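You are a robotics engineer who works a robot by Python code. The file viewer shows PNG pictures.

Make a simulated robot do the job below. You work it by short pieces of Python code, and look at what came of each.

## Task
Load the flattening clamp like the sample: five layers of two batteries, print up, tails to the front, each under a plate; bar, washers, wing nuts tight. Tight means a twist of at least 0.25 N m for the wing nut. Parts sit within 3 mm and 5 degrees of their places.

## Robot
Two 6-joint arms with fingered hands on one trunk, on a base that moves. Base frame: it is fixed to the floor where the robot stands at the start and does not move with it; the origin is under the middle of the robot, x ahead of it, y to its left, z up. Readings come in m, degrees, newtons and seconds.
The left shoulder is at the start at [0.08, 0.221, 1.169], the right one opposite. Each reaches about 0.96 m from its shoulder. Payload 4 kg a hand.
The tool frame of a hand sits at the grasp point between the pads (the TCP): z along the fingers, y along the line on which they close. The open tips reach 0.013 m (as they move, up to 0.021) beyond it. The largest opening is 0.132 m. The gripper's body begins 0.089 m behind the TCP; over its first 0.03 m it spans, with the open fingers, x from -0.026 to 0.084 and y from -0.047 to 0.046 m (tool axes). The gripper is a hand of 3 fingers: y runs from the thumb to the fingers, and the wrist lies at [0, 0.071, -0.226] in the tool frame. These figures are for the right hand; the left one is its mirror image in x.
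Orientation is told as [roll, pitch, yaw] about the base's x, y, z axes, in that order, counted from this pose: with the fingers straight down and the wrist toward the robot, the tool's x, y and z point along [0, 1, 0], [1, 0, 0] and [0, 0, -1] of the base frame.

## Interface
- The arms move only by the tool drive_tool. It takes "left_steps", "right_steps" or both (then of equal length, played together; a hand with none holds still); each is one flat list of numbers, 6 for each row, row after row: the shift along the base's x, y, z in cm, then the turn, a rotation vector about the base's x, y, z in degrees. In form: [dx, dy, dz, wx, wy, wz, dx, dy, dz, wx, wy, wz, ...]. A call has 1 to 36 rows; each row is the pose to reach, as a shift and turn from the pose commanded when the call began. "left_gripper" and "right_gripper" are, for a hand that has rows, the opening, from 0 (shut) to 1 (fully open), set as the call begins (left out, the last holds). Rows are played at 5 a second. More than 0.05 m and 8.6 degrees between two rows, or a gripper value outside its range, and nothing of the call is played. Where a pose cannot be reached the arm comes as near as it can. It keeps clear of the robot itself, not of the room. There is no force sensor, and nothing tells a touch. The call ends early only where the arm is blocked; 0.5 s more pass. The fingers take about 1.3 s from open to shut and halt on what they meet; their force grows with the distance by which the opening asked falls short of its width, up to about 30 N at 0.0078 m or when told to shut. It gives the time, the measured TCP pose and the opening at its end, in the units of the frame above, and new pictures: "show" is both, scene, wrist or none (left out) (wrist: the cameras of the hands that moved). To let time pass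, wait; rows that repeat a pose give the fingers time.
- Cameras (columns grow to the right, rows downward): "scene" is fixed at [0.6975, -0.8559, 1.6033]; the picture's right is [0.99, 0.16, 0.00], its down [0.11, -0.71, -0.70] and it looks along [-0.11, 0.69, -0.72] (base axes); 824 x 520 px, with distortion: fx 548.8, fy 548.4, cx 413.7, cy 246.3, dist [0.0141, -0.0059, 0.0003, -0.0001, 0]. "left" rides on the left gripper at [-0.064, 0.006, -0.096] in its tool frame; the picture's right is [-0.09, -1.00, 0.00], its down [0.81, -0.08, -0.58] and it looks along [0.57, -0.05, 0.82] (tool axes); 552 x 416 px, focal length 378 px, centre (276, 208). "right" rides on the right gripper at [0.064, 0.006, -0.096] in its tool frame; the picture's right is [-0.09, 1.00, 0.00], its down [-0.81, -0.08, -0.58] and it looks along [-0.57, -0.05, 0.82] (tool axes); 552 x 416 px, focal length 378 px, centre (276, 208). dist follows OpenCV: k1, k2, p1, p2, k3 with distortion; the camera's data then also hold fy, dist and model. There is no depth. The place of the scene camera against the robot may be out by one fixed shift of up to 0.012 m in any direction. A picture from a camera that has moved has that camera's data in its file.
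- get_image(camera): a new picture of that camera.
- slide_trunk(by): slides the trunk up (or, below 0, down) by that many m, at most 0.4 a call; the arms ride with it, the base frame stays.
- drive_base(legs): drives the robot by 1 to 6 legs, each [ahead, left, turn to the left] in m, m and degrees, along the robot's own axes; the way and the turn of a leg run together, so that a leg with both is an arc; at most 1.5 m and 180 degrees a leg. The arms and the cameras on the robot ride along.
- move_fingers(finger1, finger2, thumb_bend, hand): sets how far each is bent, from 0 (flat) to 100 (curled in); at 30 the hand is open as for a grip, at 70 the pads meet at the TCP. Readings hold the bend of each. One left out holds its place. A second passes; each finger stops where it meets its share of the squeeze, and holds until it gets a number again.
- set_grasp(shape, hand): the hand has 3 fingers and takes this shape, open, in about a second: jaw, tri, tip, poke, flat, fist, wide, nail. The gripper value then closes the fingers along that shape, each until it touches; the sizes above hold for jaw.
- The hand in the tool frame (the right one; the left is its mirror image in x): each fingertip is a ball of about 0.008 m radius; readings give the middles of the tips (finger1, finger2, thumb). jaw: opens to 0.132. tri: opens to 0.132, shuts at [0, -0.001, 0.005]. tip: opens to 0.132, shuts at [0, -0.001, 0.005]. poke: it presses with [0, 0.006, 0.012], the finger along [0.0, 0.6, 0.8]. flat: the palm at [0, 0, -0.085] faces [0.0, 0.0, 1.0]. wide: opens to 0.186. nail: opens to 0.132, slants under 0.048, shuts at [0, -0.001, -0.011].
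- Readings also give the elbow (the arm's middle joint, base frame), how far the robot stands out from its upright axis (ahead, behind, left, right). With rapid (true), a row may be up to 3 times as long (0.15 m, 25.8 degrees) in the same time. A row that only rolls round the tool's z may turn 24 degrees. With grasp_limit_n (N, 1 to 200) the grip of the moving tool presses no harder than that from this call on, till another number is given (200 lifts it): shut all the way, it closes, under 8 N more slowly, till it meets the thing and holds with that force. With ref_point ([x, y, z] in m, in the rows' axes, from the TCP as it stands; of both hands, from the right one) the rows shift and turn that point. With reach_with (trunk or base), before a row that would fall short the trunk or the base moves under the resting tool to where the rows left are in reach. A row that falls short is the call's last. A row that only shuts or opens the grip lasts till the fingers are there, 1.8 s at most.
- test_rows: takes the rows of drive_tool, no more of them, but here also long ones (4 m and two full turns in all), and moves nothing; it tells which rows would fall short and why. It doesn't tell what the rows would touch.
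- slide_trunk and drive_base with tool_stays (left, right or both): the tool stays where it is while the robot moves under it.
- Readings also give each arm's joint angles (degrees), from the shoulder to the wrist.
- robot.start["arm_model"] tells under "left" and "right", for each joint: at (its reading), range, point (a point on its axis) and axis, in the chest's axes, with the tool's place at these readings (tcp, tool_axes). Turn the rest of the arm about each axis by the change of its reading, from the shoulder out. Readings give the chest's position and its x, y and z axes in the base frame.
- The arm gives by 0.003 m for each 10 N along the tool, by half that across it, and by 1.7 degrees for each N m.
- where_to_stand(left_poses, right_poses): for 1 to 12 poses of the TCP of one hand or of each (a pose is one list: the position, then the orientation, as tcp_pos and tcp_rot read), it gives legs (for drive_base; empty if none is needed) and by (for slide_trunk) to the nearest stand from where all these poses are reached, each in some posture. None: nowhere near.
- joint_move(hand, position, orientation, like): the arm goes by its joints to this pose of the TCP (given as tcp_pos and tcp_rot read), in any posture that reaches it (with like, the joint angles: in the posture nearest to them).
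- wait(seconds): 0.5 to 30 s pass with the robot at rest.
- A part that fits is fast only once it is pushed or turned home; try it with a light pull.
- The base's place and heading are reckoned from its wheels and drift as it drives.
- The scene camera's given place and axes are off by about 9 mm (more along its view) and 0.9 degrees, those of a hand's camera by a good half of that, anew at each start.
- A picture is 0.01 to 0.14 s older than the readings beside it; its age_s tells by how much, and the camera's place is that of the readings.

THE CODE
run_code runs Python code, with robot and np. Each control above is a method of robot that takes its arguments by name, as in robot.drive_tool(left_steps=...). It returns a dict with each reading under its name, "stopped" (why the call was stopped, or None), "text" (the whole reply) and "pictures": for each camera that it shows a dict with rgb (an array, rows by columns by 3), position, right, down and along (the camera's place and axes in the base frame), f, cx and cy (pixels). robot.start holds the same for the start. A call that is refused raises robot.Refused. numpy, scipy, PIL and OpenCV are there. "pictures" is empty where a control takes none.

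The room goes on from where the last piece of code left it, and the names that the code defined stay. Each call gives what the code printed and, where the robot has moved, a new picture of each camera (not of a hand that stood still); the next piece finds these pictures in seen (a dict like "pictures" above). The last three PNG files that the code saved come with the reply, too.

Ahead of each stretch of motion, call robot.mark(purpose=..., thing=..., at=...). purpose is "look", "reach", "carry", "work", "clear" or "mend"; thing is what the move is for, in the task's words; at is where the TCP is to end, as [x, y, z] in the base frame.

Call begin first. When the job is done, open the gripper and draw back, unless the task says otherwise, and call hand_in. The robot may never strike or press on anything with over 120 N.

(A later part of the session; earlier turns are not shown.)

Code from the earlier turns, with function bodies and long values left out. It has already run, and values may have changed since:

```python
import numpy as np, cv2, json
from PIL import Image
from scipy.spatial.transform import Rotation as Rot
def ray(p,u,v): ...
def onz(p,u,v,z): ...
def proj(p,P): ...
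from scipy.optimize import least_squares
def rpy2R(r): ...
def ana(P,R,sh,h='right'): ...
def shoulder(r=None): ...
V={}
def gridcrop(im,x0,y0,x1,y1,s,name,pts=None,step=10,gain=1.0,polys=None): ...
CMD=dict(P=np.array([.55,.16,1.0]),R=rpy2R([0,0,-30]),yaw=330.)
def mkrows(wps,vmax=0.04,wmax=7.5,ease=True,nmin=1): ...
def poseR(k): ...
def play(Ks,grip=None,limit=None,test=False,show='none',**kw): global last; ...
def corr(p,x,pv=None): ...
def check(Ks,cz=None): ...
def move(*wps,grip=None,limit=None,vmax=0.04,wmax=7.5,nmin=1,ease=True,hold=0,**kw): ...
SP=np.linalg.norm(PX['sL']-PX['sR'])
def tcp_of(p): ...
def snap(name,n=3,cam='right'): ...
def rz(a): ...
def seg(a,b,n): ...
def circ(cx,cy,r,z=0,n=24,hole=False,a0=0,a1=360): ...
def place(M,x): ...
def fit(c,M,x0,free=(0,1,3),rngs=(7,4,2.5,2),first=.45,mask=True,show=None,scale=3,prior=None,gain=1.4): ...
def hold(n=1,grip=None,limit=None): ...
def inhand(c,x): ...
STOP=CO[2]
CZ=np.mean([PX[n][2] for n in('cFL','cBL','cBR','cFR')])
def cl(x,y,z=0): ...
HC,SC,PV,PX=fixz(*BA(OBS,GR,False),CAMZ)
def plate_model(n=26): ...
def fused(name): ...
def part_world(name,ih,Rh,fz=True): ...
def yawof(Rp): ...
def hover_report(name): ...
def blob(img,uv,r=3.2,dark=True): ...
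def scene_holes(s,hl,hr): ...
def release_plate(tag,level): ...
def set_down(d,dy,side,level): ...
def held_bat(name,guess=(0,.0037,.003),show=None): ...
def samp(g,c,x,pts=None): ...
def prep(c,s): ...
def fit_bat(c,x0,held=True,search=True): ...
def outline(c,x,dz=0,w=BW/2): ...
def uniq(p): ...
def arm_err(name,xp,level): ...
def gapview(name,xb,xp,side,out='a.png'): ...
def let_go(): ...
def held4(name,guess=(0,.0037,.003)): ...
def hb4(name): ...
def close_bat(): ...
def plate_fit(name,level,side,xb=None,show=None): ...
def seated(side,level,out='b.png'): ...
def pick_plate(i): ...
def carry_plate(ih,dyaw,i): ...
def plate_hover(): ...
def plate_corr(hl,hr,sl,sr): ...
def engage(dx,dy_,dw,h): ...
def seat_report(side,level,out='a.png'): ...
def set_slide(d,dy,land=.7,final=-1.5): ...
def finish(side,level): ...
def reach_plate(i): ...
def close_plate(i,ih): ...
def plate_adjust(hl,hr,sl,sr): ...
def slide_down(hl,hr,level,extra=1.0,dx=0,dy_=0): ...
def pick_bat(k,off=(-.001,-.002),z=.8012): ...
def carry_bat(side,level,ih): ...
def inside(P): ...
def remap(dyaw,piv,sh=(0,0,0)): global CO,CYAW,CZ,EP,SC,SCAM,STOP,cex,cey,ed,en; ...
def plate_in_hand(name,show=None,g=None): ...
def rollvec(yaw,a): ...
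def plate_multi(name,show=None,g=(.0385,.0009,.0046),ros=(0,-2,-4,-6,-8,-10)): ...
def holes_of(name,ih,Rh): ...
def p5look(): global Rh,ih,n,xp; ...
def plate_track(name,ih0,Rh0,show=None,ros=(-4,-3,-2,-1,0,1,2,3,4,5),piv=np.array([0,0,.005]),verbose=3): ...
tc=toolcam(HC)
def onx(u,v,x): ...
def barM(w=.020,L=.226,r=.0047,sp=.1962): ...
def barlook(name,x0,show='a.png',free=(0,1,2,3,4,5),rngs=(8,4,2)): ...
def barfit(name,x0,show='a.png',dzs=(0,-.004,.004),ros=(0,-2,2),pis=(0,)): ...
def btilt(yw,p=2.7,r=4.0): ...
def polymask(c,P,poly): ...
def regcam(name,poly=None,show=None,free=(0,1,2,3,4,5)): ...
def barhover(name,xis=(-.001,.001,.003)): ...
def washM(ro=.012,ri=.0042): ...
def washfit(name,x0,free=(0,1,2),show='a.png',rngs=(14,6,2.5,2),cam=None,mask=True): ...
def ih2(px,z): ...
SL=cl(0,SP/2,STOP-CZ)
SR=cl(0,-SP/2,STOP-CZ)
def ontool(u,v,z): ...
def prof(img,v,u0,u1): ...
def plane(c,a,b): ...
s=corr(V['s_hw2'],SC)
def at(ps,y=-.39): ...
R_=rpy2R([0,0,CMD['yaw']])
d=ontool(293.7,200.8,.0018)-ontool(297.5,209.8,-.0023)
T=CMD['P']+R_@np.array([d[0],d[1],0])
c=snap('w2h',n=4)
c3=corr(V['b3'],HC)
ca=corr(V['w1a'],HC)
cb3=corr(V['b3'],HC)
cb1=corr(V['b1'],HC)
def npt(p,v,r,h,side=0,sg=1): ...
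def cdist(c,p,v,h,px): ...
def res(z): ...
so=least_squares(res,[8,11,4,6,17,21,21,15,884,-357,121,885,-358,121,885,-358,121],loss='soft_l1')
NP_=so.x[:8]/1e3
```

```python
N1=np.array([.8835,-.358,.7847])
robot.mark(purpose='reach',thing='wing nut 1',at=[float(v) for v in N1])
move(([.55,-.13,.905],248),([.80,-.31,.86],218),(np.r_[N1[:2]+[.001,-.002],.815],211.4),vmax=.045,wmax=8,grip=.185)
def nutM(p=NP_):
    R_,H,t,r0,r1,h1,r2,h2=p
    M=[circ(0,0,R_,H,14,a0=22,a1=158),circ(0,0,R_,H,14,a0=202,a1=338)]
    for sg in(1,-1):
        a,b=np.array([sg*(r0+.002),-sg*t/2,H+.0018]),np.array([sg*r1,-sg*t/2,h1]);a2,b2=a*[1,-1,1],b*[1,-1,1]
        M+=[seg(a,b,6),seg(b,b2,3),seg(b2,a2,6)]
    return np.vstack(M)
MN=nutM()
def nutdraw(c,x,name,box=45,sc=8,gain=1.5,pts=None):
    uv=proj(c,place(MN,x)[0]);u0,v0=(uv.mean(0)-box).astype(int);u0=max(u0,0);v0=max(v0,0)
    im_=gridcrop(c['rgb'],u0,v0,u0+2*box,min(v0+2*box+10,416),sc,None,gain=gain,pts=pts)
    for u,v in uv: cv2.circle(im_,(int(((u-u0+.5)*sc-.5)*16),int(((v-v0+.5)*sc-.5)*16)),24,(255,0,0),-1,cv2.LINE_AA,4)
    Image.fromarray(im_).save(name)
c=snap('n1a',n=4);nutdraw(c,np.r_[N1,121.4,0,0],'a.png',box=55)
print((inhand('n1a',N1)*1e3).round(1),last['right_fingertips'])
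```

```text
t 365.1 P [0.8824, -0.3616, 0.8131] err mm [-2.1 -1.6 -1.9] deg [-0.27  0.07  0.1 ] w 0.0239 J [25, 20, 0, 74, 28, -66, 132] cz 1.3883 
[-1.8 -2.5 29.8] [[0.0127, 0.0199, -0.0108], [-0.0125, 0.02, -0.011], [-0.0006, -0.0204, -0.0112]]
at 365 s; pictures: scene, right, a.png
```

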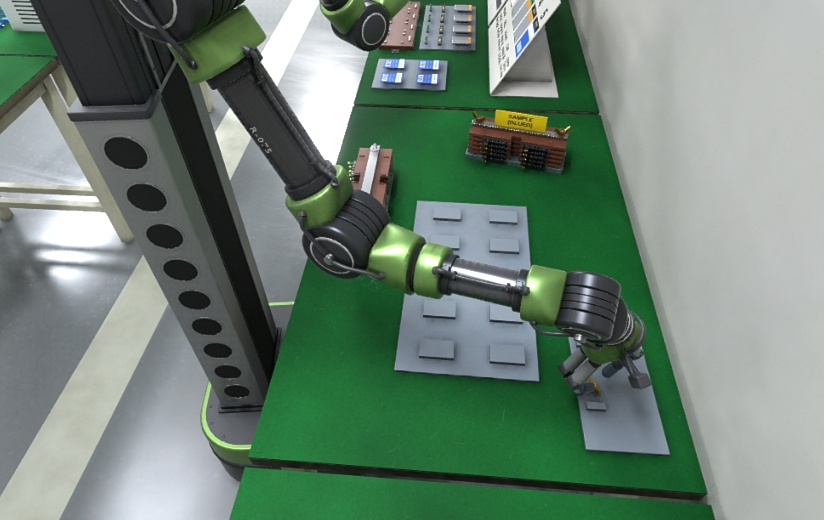

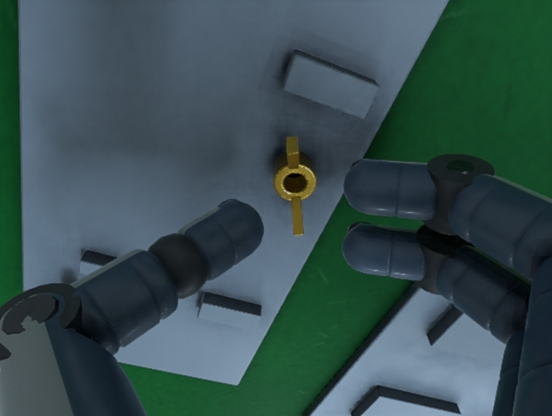

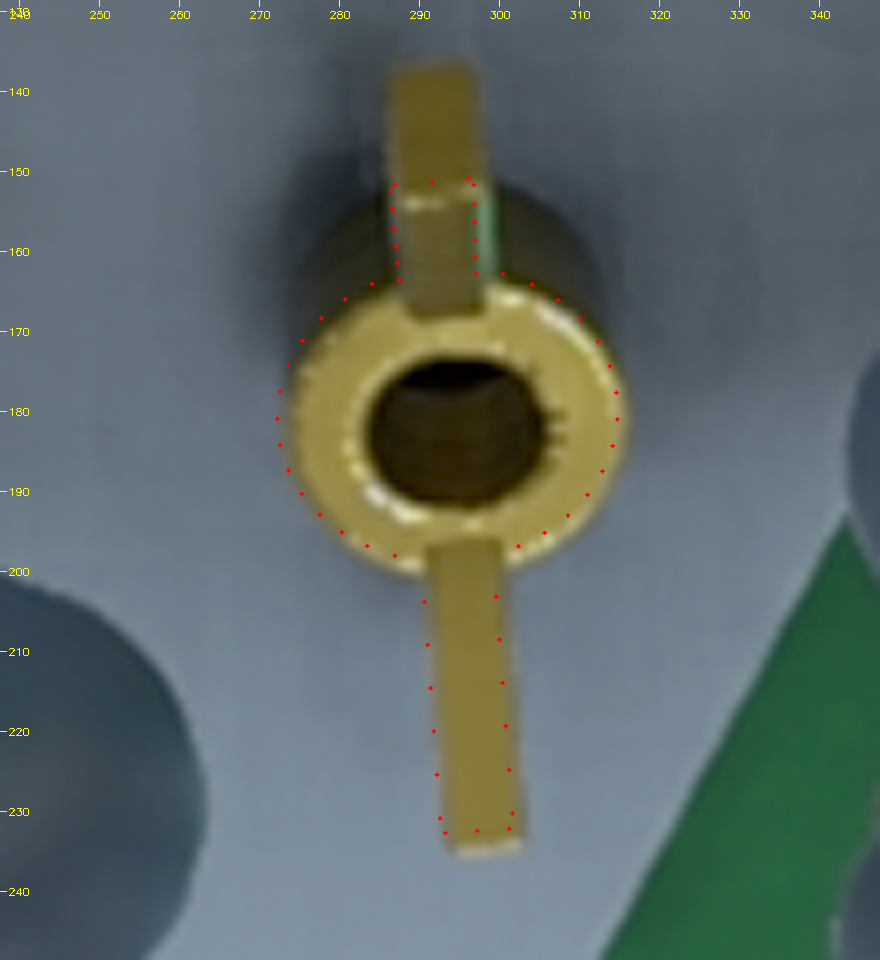

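```python
R_=rpy2R([0,0,CMD['yaw']]);T=CMD['P']+R_@np.array([-.0022,-.0016,0])
play(np.array([np.r_[T[:2],z,CMD['yaw'],0,0] for z in (.809,.800,.792,.7865,.7835)]))
def nutfit(name,x0,show='a.png',free=(0,1,2,3,4,5),cam=None,prior=[9,9,2,30,6,6],rngs=(6,3,2),mask=True):
    c=cam or corr(V[name],HC)
    x,q=fit(c,MN,x0,free=(0,1,3),rngs=rngs,mask=False,first=.6)
    x,q=fit(c,MN,x,free=free,rngs=(2.5,2),mask=False,first=.6,prior=[prior[i] for i in free])
    P,R=tcp_of(V[name]);Rn=R.T@place(MN[:1],x)[2]
    print('nut',x.round(4),q,'inhand base',(inhand(name,x)*1e3).round(1),'axis lean x,y deg',np.degrees(Rn[:2,2]).round(1),'wing ang',np.degrees(np.arctan(Rn[1,0]/Rn[0,0])).round(1))
    if show: nutdraw(c,x,show,box=60,sc=7)
    return x
snap('n1b',n=3);xn=nutfit('n1b',np.r_[N1+[-.0006,.0003,0],121.4,0,0],free=(0,1,2,3))
print(last['right_fingertips'])
```

```text
t 366.5 P [0.8839, -0.3575, 0.7845] err mm [-0.8 -0.2  1. ] deg [-0.29 -0.29  0.1 ] w 0.0243 J [24, 21, 0, 69, 30, -61, 130] cz 1.3884 
nut [  0.8833  -0.3578   0.7847 120.6934   0.       0.    ] (38, 58, 0.37) inhand base [0.6 0.8 0.2] axis lean x,y deg [ 0.4 -0.1] wing ang 0.9
[[0.0127, 0.0199, -0.0108], [-0.0125, 0.02, -0.011], [-0.0006, -0.0207, -0.0121]]
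at 367 s; pictures: scene, right, a.png
```

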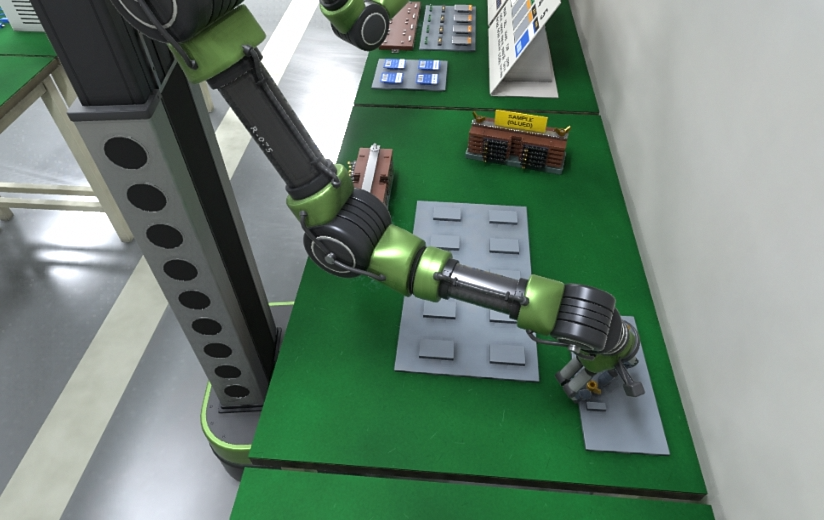

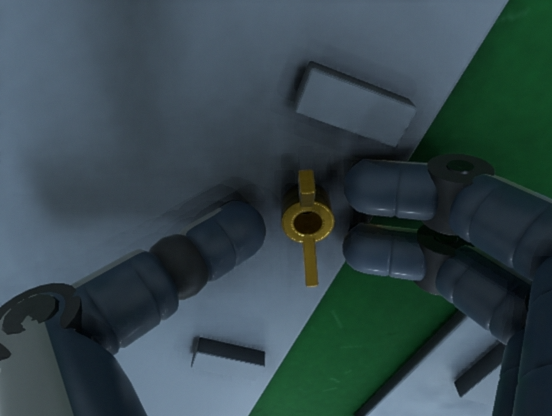

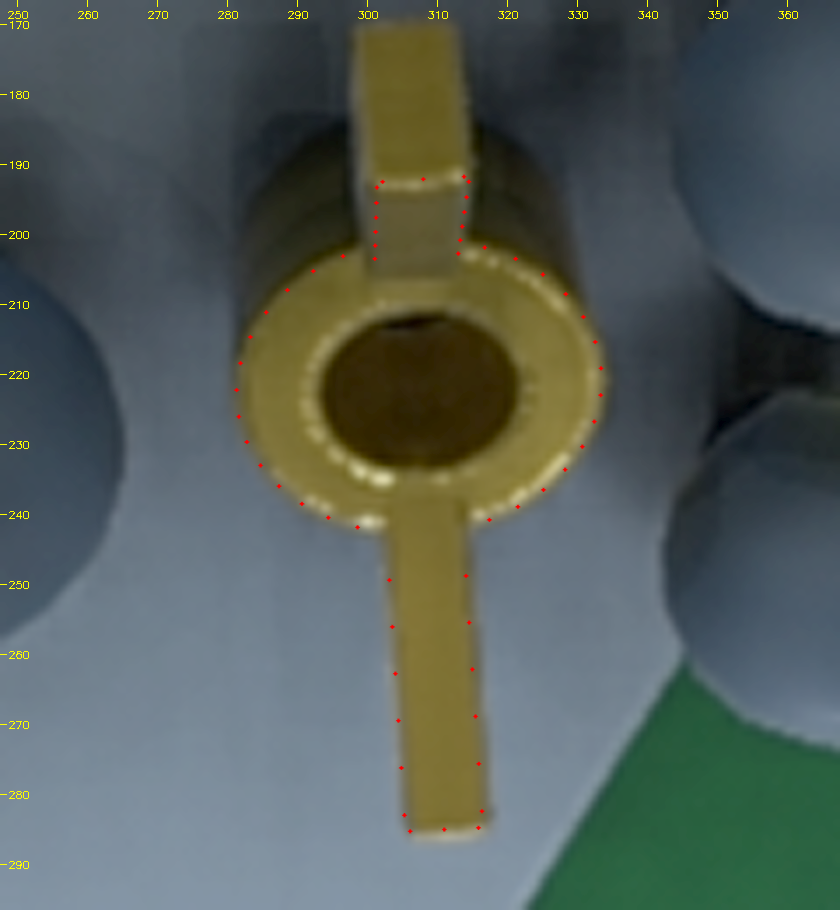

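```python
hold(1,grip=0,limit=7)
print(last['right_fingertips'])
snap('n1c',n=3);xn=nutfit('n1c',xn,show='b.png')
robot.mark(purpose='carry',thing='wing nut 1',at=[float(v) for v in SL])
P0=CMD['P'].copy()
play(np.array([np.r_[P0+[0,0,z],CMD['yaw'],0,0] for z in (.005,.013,.021,.029)]))
print(last['right_fingertips'])
def carried(n0,x,n1):
    P0_,R0_=tcp_of(V[n0]);P1,R1=tcp_of(V[n1]);D=R1@R0_.T;Rp=D@place(MN[:1],x)[2];up=Rp[:,2]
    return np.r_[P1+D@(x[:3]-P0_),np.degrees(np.arctan2(Rp[1,0],Rp[0,0])),np.degrees(np.cross([0,0,1],up))[:2]]
snap('n1d',n=4);xn=nutfit('n1d',carried('n1c',xn,'n1d'))
```

```text
t 368.0 P [0.8845, -0.3562, 0.7833] err mm [-0.2  1.1 -0.2] deg [-0.34 -0.21  0.1 ] w 0.0085 J [24, 21, 0, 69, 30, -61, 129] cz 1.3883 
[[0.0118, 0.0105, -0.0103], [-0.0122, 0.0104, -0.0111], [-0.0002, -0.0123, -0.0131]]
nut [  0.882   -0.3592   0.7846 121.521   -1.4574   0.2254] (34, 58, 0.46) inhand base [ 0.   1.3 -1.3] axis lean x,y deg [-0.7 -1. ] wing ang 0.0
t 369.4 P [0.8841, -0.3567, 0.8087] err mm [-0.6  0.6 -3.8] deg [-0.31 -0.07  0.2 ] w 0.0069 J [24, 20, 0, 74, 28, -65, 132] cz 1.3883 
[[0.0119, 0.011, -0.0104], [-0.0122, 0.0104, -0.0111], [-0.0002, -0.0123, -0.0131]]
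nut [  0.8808  -0.3561   0.8091 121.5665   0.397    0.816 ] (30, 58, 0.58) inhand base [-1.1  1.4  0.5] axis lean x,y deg [ 1.1 -0.3] wing ang 0.1
at 369 s; pictures: scene, right, b.png, a.png
```

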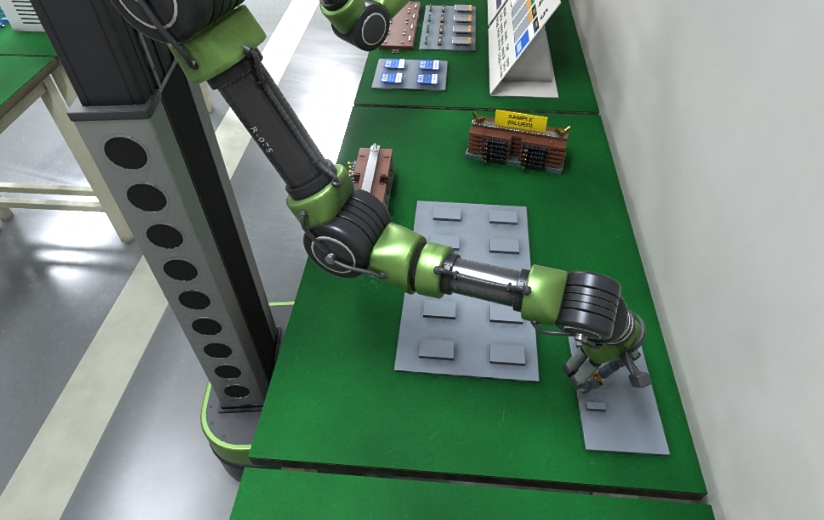

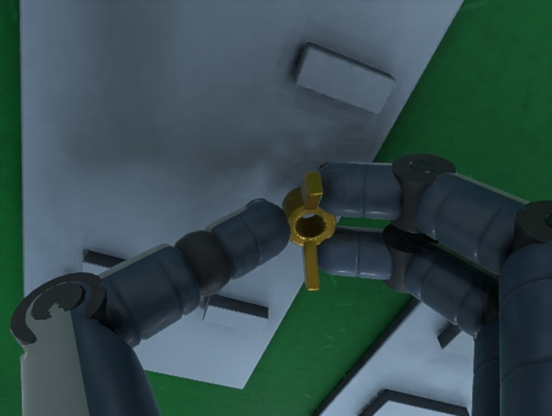

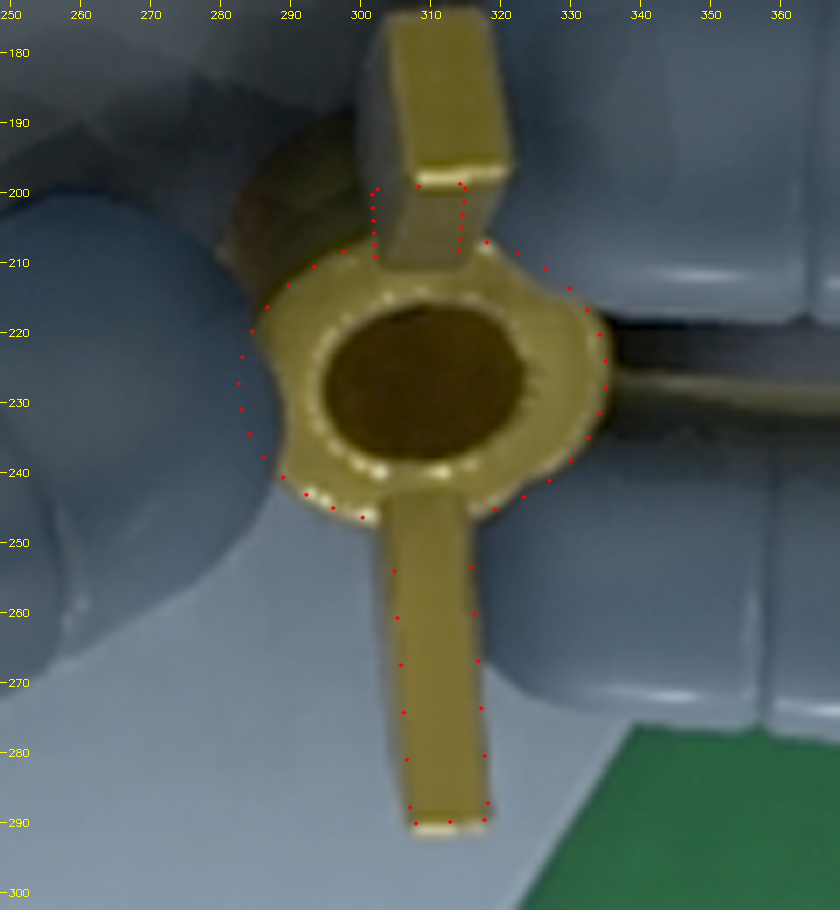

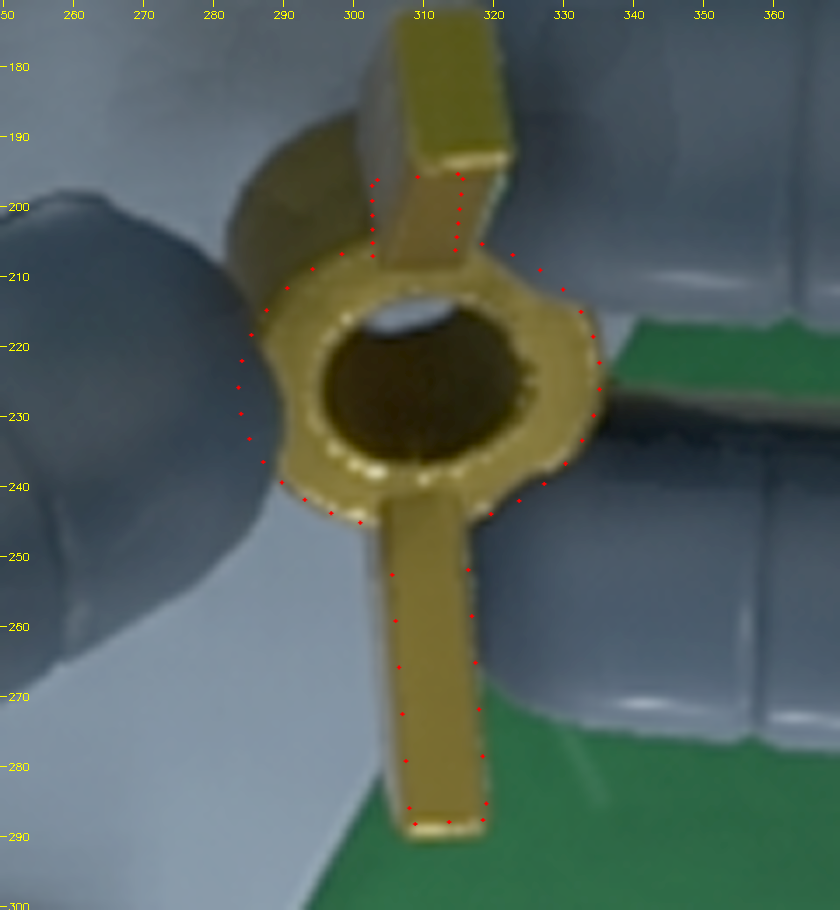

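```python
def nutpnp(cam,pts,x0,circles=(),prior=None,toolframe=True):
    """pts: dict name->px. x: base centre (m), wing angle, tilts. In the tool frame the nut is upside down (z flipped)"""
    R_,H,t,r0,r1,h1,r2,h2=NP_
    K=dict(hole=(0,0,H),base=(0,0,0))
    for nm,sg in(('n',1),('f',-1)):
        for sd,s_ in(('+',1),('-',-1),('',0)):
            K[nm+'tip'+sd]=(sg*r1,s_*t/2,h1);K[nm+'root'+sd]=(sg*r0,s_*t/2,H);K[nm+'out'+sd]=(sg*r2,s_*t/2,h2)
    F=np.diag([1,-1,-1.]) if toolframe else np.eye(3)
    def RR(x): return Rot.from_rotvec(np.radians([x[4],x[5],0])).as_matrix()@rz(x[3])@F
    def res(z):
        x=np.r_[z[:3]/1e3,z[3:]];Rm=RR(x);r=[]
        for k,px in pts.items():
            p=np.array(K[k])*([1,-1,1] if toolframe else 1);r+=list(proj(cam,x[:3]+Rm@p)[0]-px)
        for h,px in circles:
            o,d=ray(cam,*px);o=Rm.T@(o-x[:3]);d=Rm.T@d;Q=o+d*(h-o[2])/d[2];r.append((np.hypot(Q[0],Q[1])-R_)*3000)
        if prior is not None: r+=list((z-np.r_[np.array(x0[:3])*1e3,x0[3:]])/np.array(prior))
        return np.array(r)
    so=least_squares(res,np.r_[np.array(x0[:3])*1e3,x0[3:]],loss='soft_l1');x=np.r_[so.x[:3]/1e3,so.x[3:]];up=RR(x)[:,2]
    print('base',so.x[:3].round(2),'ang',so.x[3].round(1),'lean of top x,y',np.degrees(up[:2]).round(1),'rms',so.fun.std().round(2),'max',abs(so.fun).max().round(1));return x,up
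x_,up=nutpnp(tc,{'hole':(309.7,225.5),'ntip-':(308.7,194.8),'ntip+':(322.8,192.5),'nout-':(305.5,172.5),'nout+':(319.3,171.3),'ftip-':(307.3,289.7),'ftip+':(319,289.3),'nroot-':(303.5,209.3),'nroot+':(315.8,208.3),'froot-':(303.8,241.5),'froot+':(315.3,240.8)},[0,.001,0,0,0,0],circles=[(0,(290,191.5)),(0,(298,187.3))])
print('reference (standing on tray):')
_=nutpnp(tc,{'hole':(307.4,222.3),'ntip-':(300.5,193.3),'ntip+':(314.8,191.7),'nout-':(298,170),'nout+':(312.6,169),'ftip-':(305.5,286),'ftip+':(317.5,285.3),'nroot-':(299.8,206.5),'nroot+':(312.8,205.7),'froot-':(302.7,238),'froot+':(314,237.5)},[0,.001,0,0,0,0],circles=[(0,(290,186.5)),(0,(320,186.5))])
```

```text
base [ 0.51  0.73 -1.58] ang 3.3 lean of top x,y [1.3 3.4] rms 0.43 max 1.0
reference (standing on tray):
base [ 1.83  0.61 -1.21] ang 0.4 lean of top x,y [-0.4  0.3] rms 0.46 max 0.9
at 369 s; pictures: none, as the robot has not moved
```

```python
def leantilt(yw,lx,ly):
    """hand tilt that stands a part upright whose top leans (lx,ly) deg in the tool frame"""
    R_=rpy2R([0,0,yw]);up=R_@np.array([np.radians(lx),np.radians(ly),-1]);up/=np.linalg.norm(up)
    return np.degrees(np.cross(up,[0,0,1]))[:2]
def nutpose(S,yw,h,ih,lean):
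    tl=leantilt(yw,*lean);Rm=poseR(np.r_[0,0,0,yw,tl]);return np.r_[S+[0,0,h]-Rm@ih,yw,tl]
ihn=np.array([.0005,.0007,-.0014]);lean=(1.5,3.2)
k=nutpose(SL,346,.005,ihn,lean);k[:3]+=[.0005,0,.001];print(k,poseR(k)@[np.radians(1.5),np.radians(3.2),-1])
Ks=mkrows([([.80,-.27,.875],232),([.56,-.0,.92],292),(k[:3]+[.014,-.008,.012],338,k[4:]),(k[:3],k[3],k[4:])],vmax=.042,wmax=7.5)
print(len(Ks),check(Ks));print(np.array([ana(k_[:3],poseR(k_),shoulder()) for k_ in Ks]).round(0).T);t=play(Ks,test=True)
```

```text
[  0.4079   0.1302   0.8809 346.       0.68    -3.4613] [0.     0.     1.0019]
21 True
[[-10.  -8.  -6.  -3.   0.   4.   9.  14.  19.  25.  31.  37.  43.  48.  53.  58.  62.  66.  69.  70.  71.]
 [ 79.  87.  95. 101. 106. 110. 114. 116. 118. 120. 120. 120. 119. 118. 116. 114. 111. 108. 105. 103. 102.]
 [ 29.  30.  31.  33.  34.  35.  35.  36.  36.  37.  37.  38.  38.  39.  39.  39.  39.  39.  39.  39.  39.]
 [ 69.  75.  81.  86.  89.  92.  94.  96.  97.  98.  99. 100. 101. 102. 102. 103. 104. 105. 107. 108. 108.]
 [132. 131. 130. 128. 127. 126. 125. 125. 125. 125. 125. 124. 122. 120. 118. 115. 112. 108. 103. 100.  98.]]
every row is in reach
right fingertips at the last pose, as now bent (base frame): [[0.42, 0.14, 0.89], [0.413, 0.117, 0.89], [0.394, 0.134, 0.891]]
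at 369 s; pictures: scene
```

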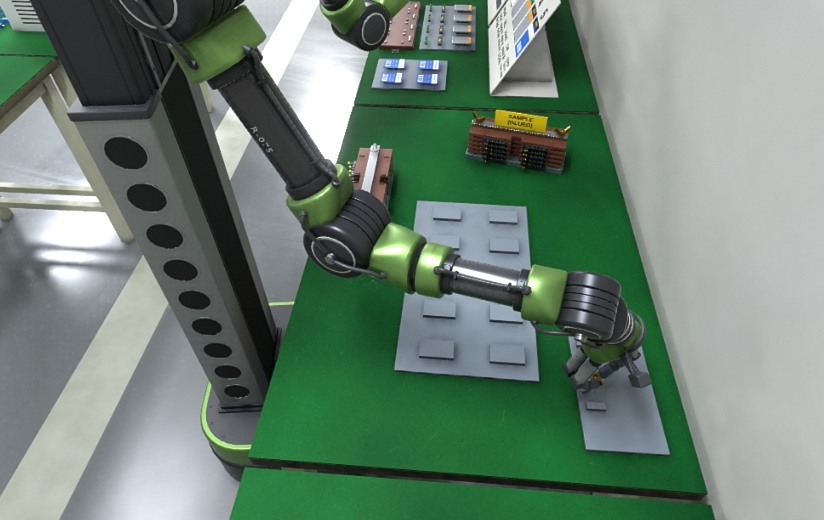

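```python
k=nutpose(SL,355,.005,ihn,lean);k[:3]+=[.0005,0,.001]
move(([.80,-.27,.875],233),([.56,-.0,.92],297),(k[:3]+[.014,-.008,.012],347,k[4:]),(k[:3],k[3],k[4:]),vmax=.042,wmax=7.5)
c=snap('n1e',n=6);s=snap('s_n1e',n=8,cam='scene')
print(last['right_fingertips'],(inhand('n1e',SL)*1e3).round(1))
gridcrop(c['rgb'],250,135,365,305,7,'a.png',gain=1.3,pts=[proj(c,SL)[0],proj(c,cl(0,SP/2,.0703))[0]])
gridcrop(s['rgb'],350,115,400,170,14,'b.png',gain=1.2)
```

```text
J6 [ 69.  75.  81.  86.  90.  93.  95.  97.  99. 100. 101. 102. 104. 105. 106. 106. 107. 108. 110. 112. 113. 113.] J7 [132. 130. 129. 127. 126. 124. 124. 123. 123. 122. 122. 121. 119. 117. 115. 112. 108. 105. 101.  96.  92.  91.]
Traceback (most recent call last):
  File "code167", line 3, in <module>
    move(([.80,-.27,.875],233),([.56,-.0,.92],297),(k[:3]+[.014,-.008,.012],347,k[4:]),(k[:3],k[3],k[4:]),vmax=.042,wmax=7.5)
    ~~~~^^^^^^^^^^^^^^^^^^^^^^^^^^^^^^^^^^^^^^^^^^^^^^^^^^^^^^^^^^^^^^^^^^^^^^^^^^^^^^^^^^^^^^^^^^^^^^^^^^^^^^^^^^^^^^^^^^^^^
  File "code20", line 15, in move
    assert check(Ks),'path not feasible'
           ~~~~~^^^^
AssertionError: path not feasible
at 369 s; pictures: none, as the robot has not moved
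```

```python
k=nutpose(SL,351,.005,ihn,lean);k[:3]+=[.0005,0,.001]
move(([.80,-.27,.875],233),([.56,-.0,.92],295),(k[:3]+[.014,-.008,.012],343,k[4:]),(k[:3],k[3],k[4:]),vmax=.042,wmax=7.5)
c=snap('n1e',n=6);s=snap('s_n1e',n=8,cam='scene')
print(last['right_fingertips'],(inhand('n1e',SL)*1e3).round(1))
gridcrop(c['rgb'],250,135,365,305,7,'a.png',gain=1.3,pts=[proj(c,SL)[0],proj(c,cl(0,SP/2,.0703))[0]])
gridcrop(s['rgb'],350,115,400,170,14,'b.png',gain=1.2)
```

```text
t 374.8 P [0.4086, 0.1298, 0.8792] err mm [ 0.7 -0.4 -1.7] deg [ 0.18 -0.14  0.25] w 0.0074 J [-58, 10, 0, 101, 39, -111, 94] cz 1.3876 
[[0.0113, 0.0108, -0.0107], [-0.012, 0.0093, -0.0107], [-0.0002, -0.0123, -0.0131]] [0.7 1.1 5.1]
at 375 s; pictures: scene, right, a.png, b.png
```

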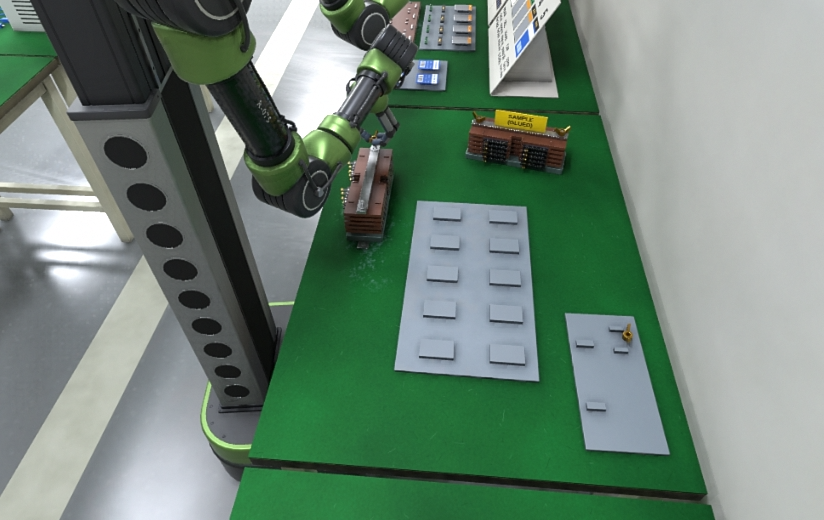

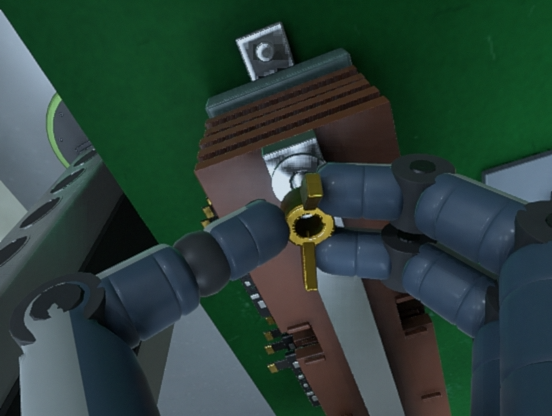

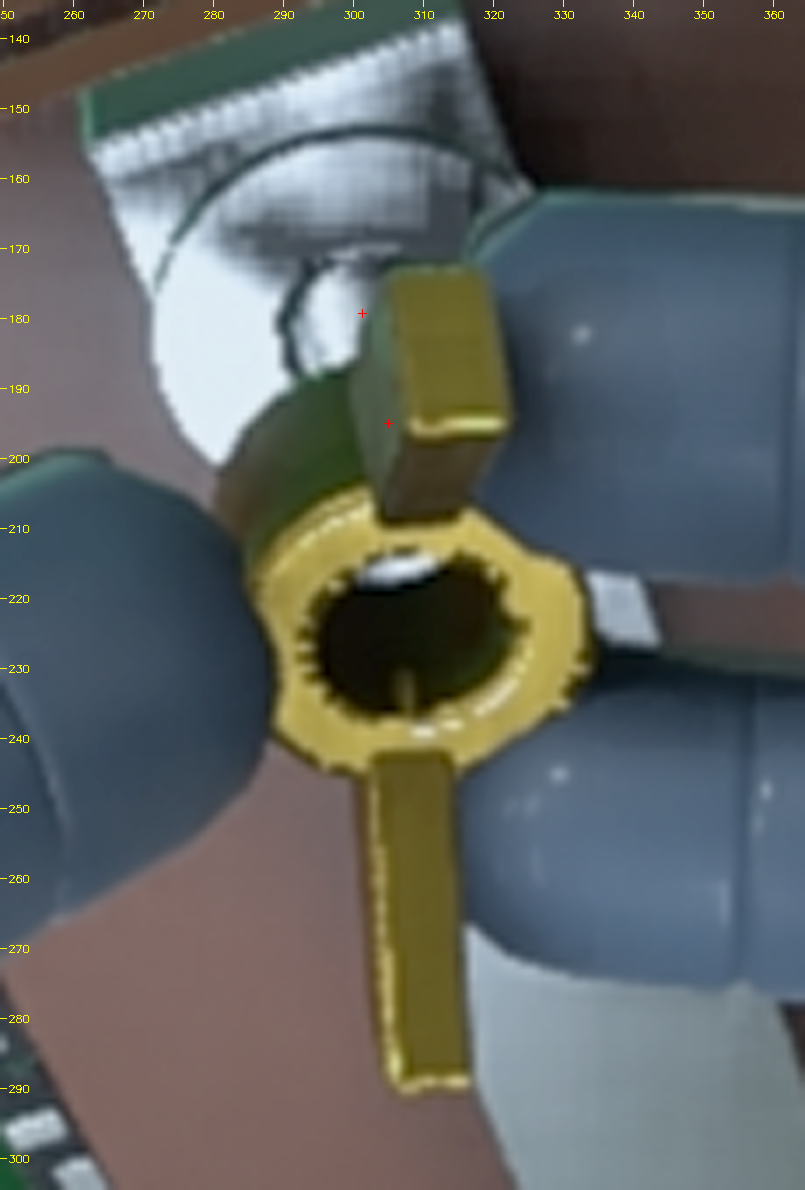

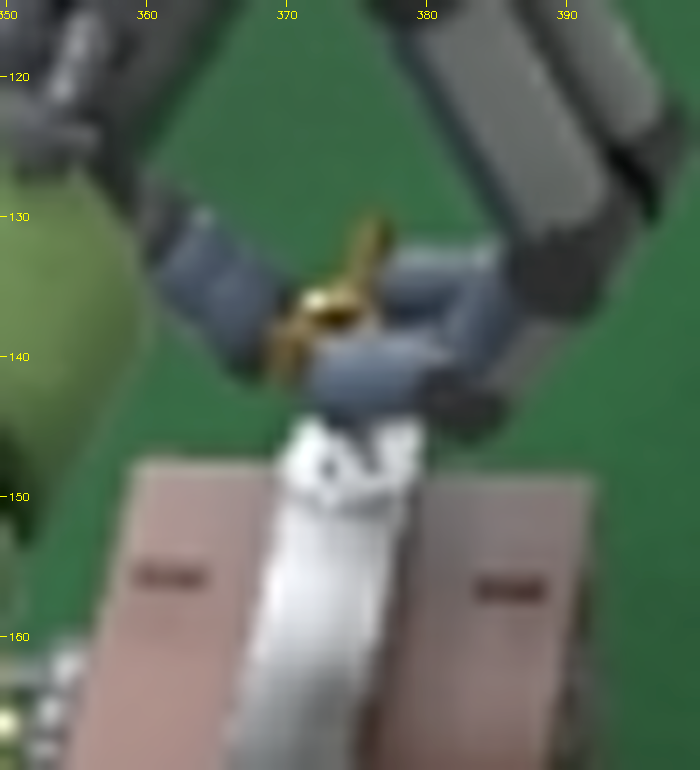

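```python
x_,up=nutpnp(tc,{'hole':(308.3,225.6),'ntip-':(308,196),'ntip+':(322,194.7),'nout-':(305.3,173.3),'nout+':(318.8,172.3),'ftip-':(305.5,290),'ftip+':(317,289.3),'nroot-':(303.2,209.5),'nroot+':(315.3,208.7),'froot-':(302,242.2),'froot+':(314,241.6)},[0,.001,0,0,0,0],circles=[(0,(285,195.3)),(0,(295,188))])
c=corr(V['n1e'],HC)
MWp=circ(0,0,.011,0,60)
def washer_in(name,S,poly,show='a.png'):
    c=corr(V[name],HC);x0=np.r_[S[:2],CZ+.0703,0,0,0];M=MWp[~polymask(c,place(MWp,x0)[0],poly)]
    x,q=fit(c,M,x0,free=(0,1),rngs=(4,2.5),mask=False);x2,q2=fit(c,M,x,free=(0,1,2),rngs=(2,1.5),mask=False,show=show,scale=6)
    print('washer',(inhand(name,x)*1e3).round(2),q,'free z',(inhand(name,x2)*1e3).round(2),q2);return x,x2
xw,xw2=washer_in('n1e',SL,[(318,160),(400,160),(400,300),(200,300),(200,199),(279,199),(300,186),(305,170)])
ch=corr(V['w1h'],HC);xh,q=fit(ch,MWp,np.r_[SL[:2],CZ+.0703,0,0,0],free=(0,1),rngs=(4,2.5,2),mask=False);top=onz(ch,292.5,170.5,STOP)
print('washer - stud (world mm)',((xh[:3]-top)*1e3).round(2))
offL=top-xh[:3];offL[2]=STOP-CZ-.0703
print('stud top in hand',(inhand('n1e',xw[:3]+offL)*1e3).round(2),(inhand('n1e',xw2[:3]+offL)*1e3).round(2))
```

```text
base [ 0.88  0.49 -1.95] ang 3.9 lean of top x,y [0.3 2.9] rms 0.3 max 0.7
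washer [-0.72  0.39 16.3 ] (29, 30, 0.18) free z [-1.46  0.3  17.75] (30, 30, 0.09)
washer - stud (world mm) [ -0.44   0.36 -11.23]
stud top in hand [-0.67  1.54  5.12] [-1.42  1.45  6.57]
at 375 s; pictures: a.png
```

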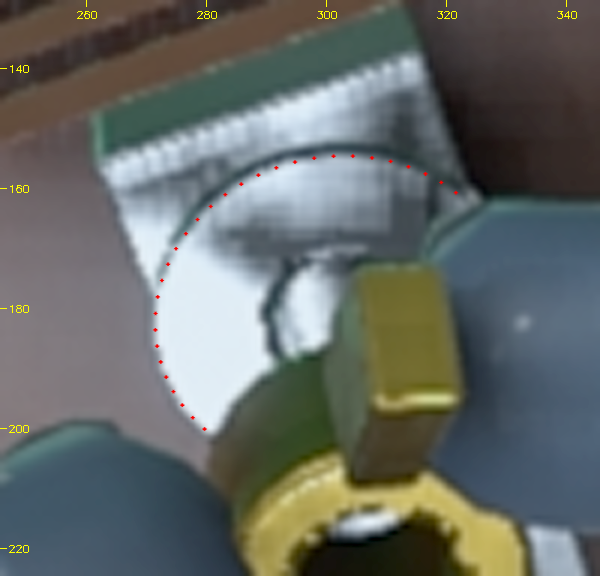

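```python
R_=rpy2R([0,0,CMD['yaw']]);T=CMD['P']+R_@np.array([-.001,.0013,0]);tl=leantilt(CMD['yaw'],1.0,2.9)
play(np.array([np.r_[T-[0,0,z],CMD['yaw'],tl] for z in (.002,.0042)]))
c=snap('n1f',n=6)
gridcrop(c['rgb'],250,135,365,305,7,'b.png',gain=1.3,pts=[proj(c,SL)[0],proj(c,cl(0,SP/2,.0703))[0]])
xw,xw2=washer_in('n1f',SL,[(316,160),(400,160),(400,300),(200,300),(200,199),(279,199),(300,186),(305,170)])
print('stud top in hand',(inhand('n1f',xw[:3]+offL)*1e3).round(2),(inhand('n1f',xw2[:3]+offL)*1e3).round(2))
```

```text
t 375.9 P [0.4094, 0.1285, 0.8749] err mm [ 0.3 -0.5 -1.8] deg [-0.1   0.01  0.12] w 0.0073 J [-57, 10, 0, 100, 40, -111, 93] cz 1.3876 
washer [ 1.82 -1.35  9.77] (22, 26, 0.31) free z [-0.17 -1.65 13.67] (26, 26, 0.13)
stud top in hand [ 1.72 -0.25 -1.43] [-0.28 -0.56  2.48]
at 376 s; pictures: scene, right, b.png, a.png
```

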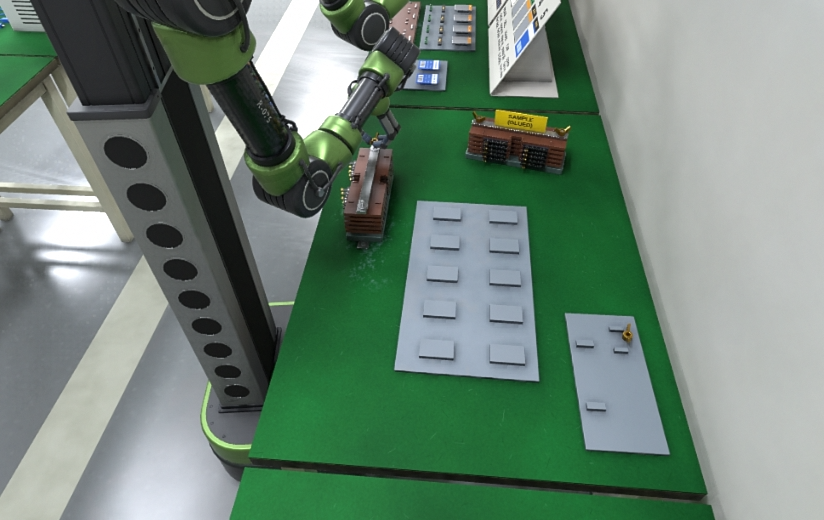

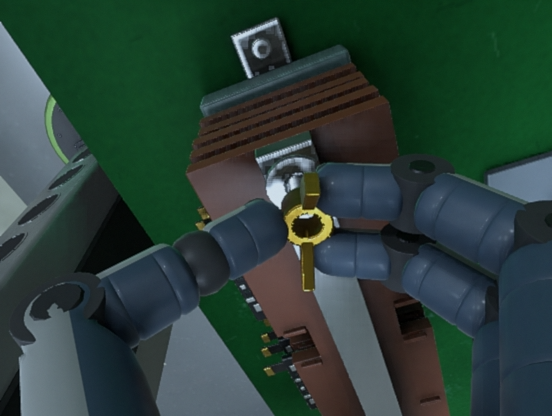

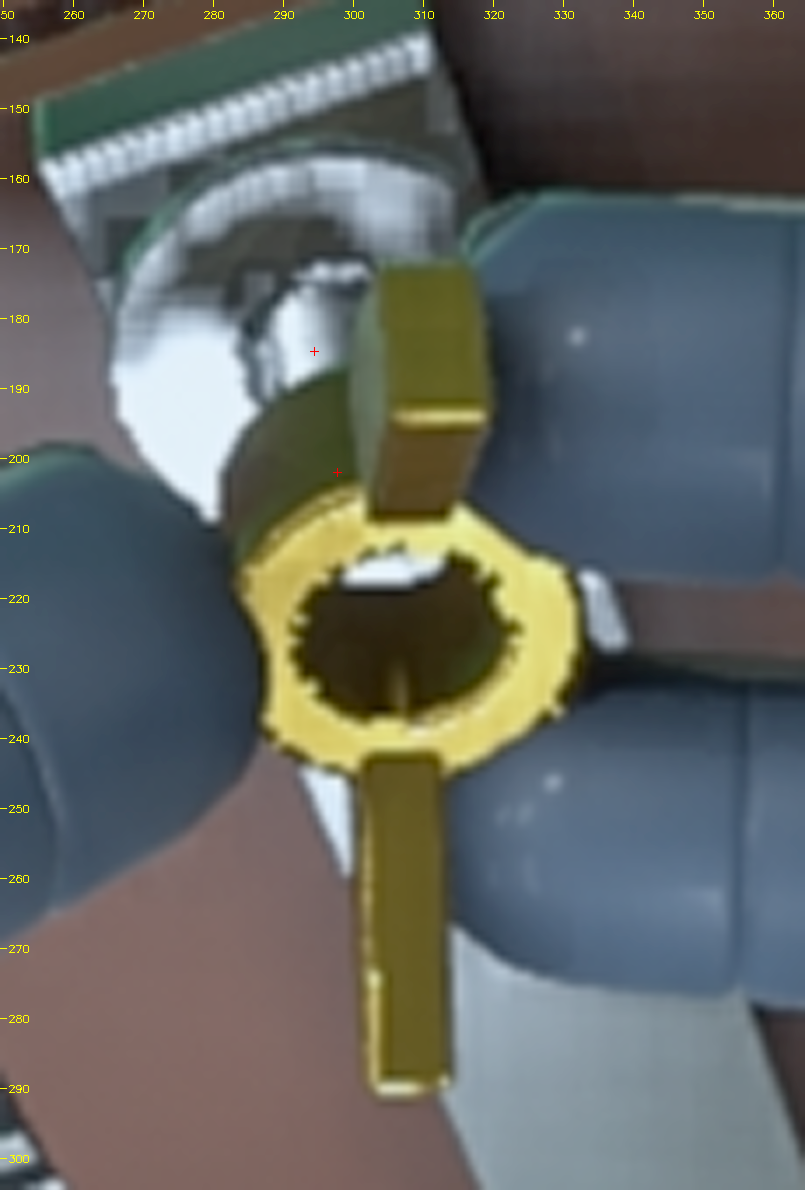

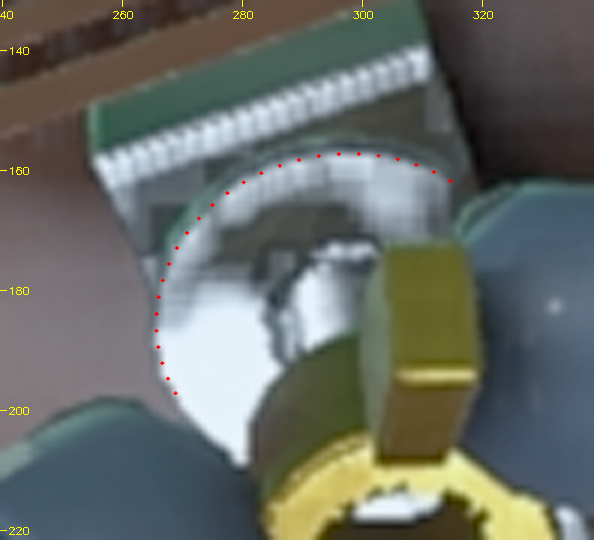

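```python
T=CMD['P']+R_@np.array([0,-.0006,0]);tl=leantilt(CMD['yaw'],1.0,2.3)
play(np.array([np.r_[T-[0,0,z],CMD['yaw'],tl] for z in (.0012,.0027,.004,.0055)]),grip=0,limit=10)
c=snap('n1g',n=6)
gridcrop(c['rgb'],250,135,365,305,7,'b.png',gain=1.3)
xw,xw2=washer_in('n1g',SL,[(316,160),(400,160),(400,300),(200,300),(200,199),(279,199),(300,186),(305,170)],show=None)
print('stud top in hand',(inhand('n1g',xw[:3]+offL)*1e3).round(2),(inhand('n1g',xw2[:3]+offL)*1e3).round(2),last['right_fingertips'])
```

```text
t 377.2 P [0.4082, 0.1294, 0.8692] err mm [-0.3  0.3 -2. ] deg [ 0.18 -0.13  0.13] w 0.007 J [-57, 10, 0, 99, 40, -110, 92] cz 1.3876 
washer [-1.01  0.54  5.53] (13, 18, 0.56) free z [-13.13   0.26  27.11] (16, 18, 0.21)
stud top in hand [-1.08  1.5  -5.67] [-13.2    1.22  15.91] [[0.013, 0.0104, -0.0117], [-0.0112, 0.0098, -0.0123], [0.0002, -0.0127, -0.0118]]
at 377 s; pictures: scene, right, b.png
```

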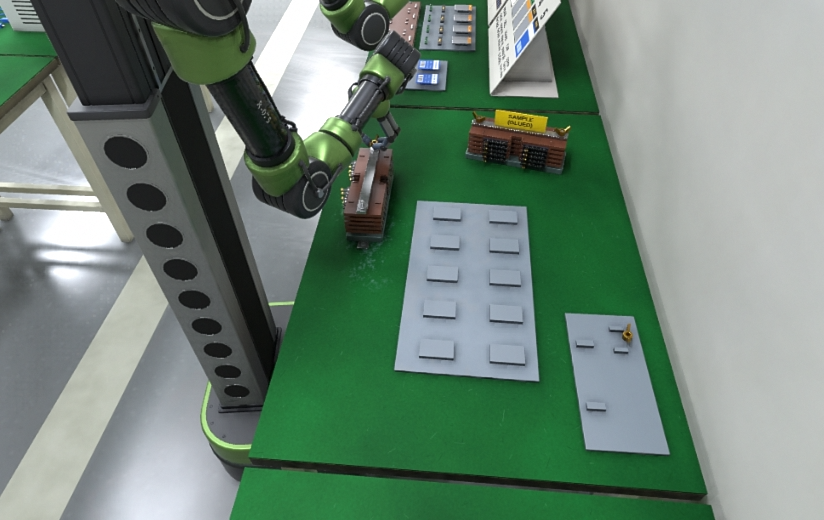

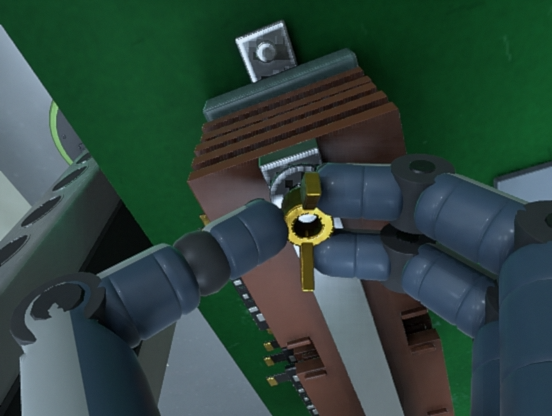

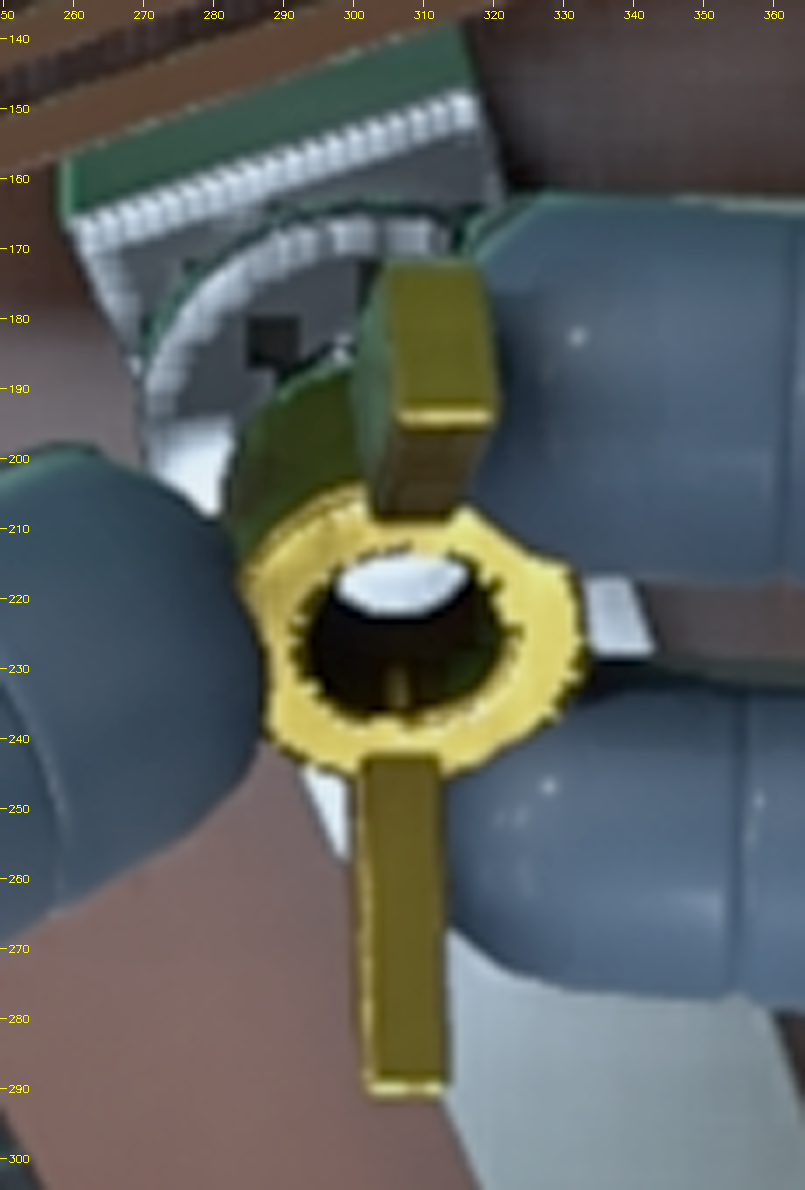

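```python
robot.mark(purpose='work',thing='wing nut 1',at=[float(v) for v in cl(0,SP/2,.071)])
T=CMD['P'].copy();tl=np.array(CMD['tilt'])
play(np.array([np.r_[T-[0,0,z],CMD['yaw'],tl] for z in (.001,.0022)]))
c=snap('n1h',n=6)
gridcrop(c['rgb'],250,135,365,305,7,'b.png',gain=1.3)
print((inhand('n1h',SL)*1e3).round(2),last['right_fingertips'])
```

```text
t 378.2 P [0.4068, 0.1306, 0.8668] err mm [-1.7  1.5 -2.2] deg [ 0.2  -0.03  0.13] w 0.0062 J [-57, 10, 0, 99, 40, -110, 92] cz 1.3876 
[ 0.97  0.91 -7.7 ] [[0.0125, 0.0117, -0.011], [-0.0118, 0.0089, -0.011], [0.0002, -0.0127, -0.0118]]
at 378 s; pictures: scene, b.png
```

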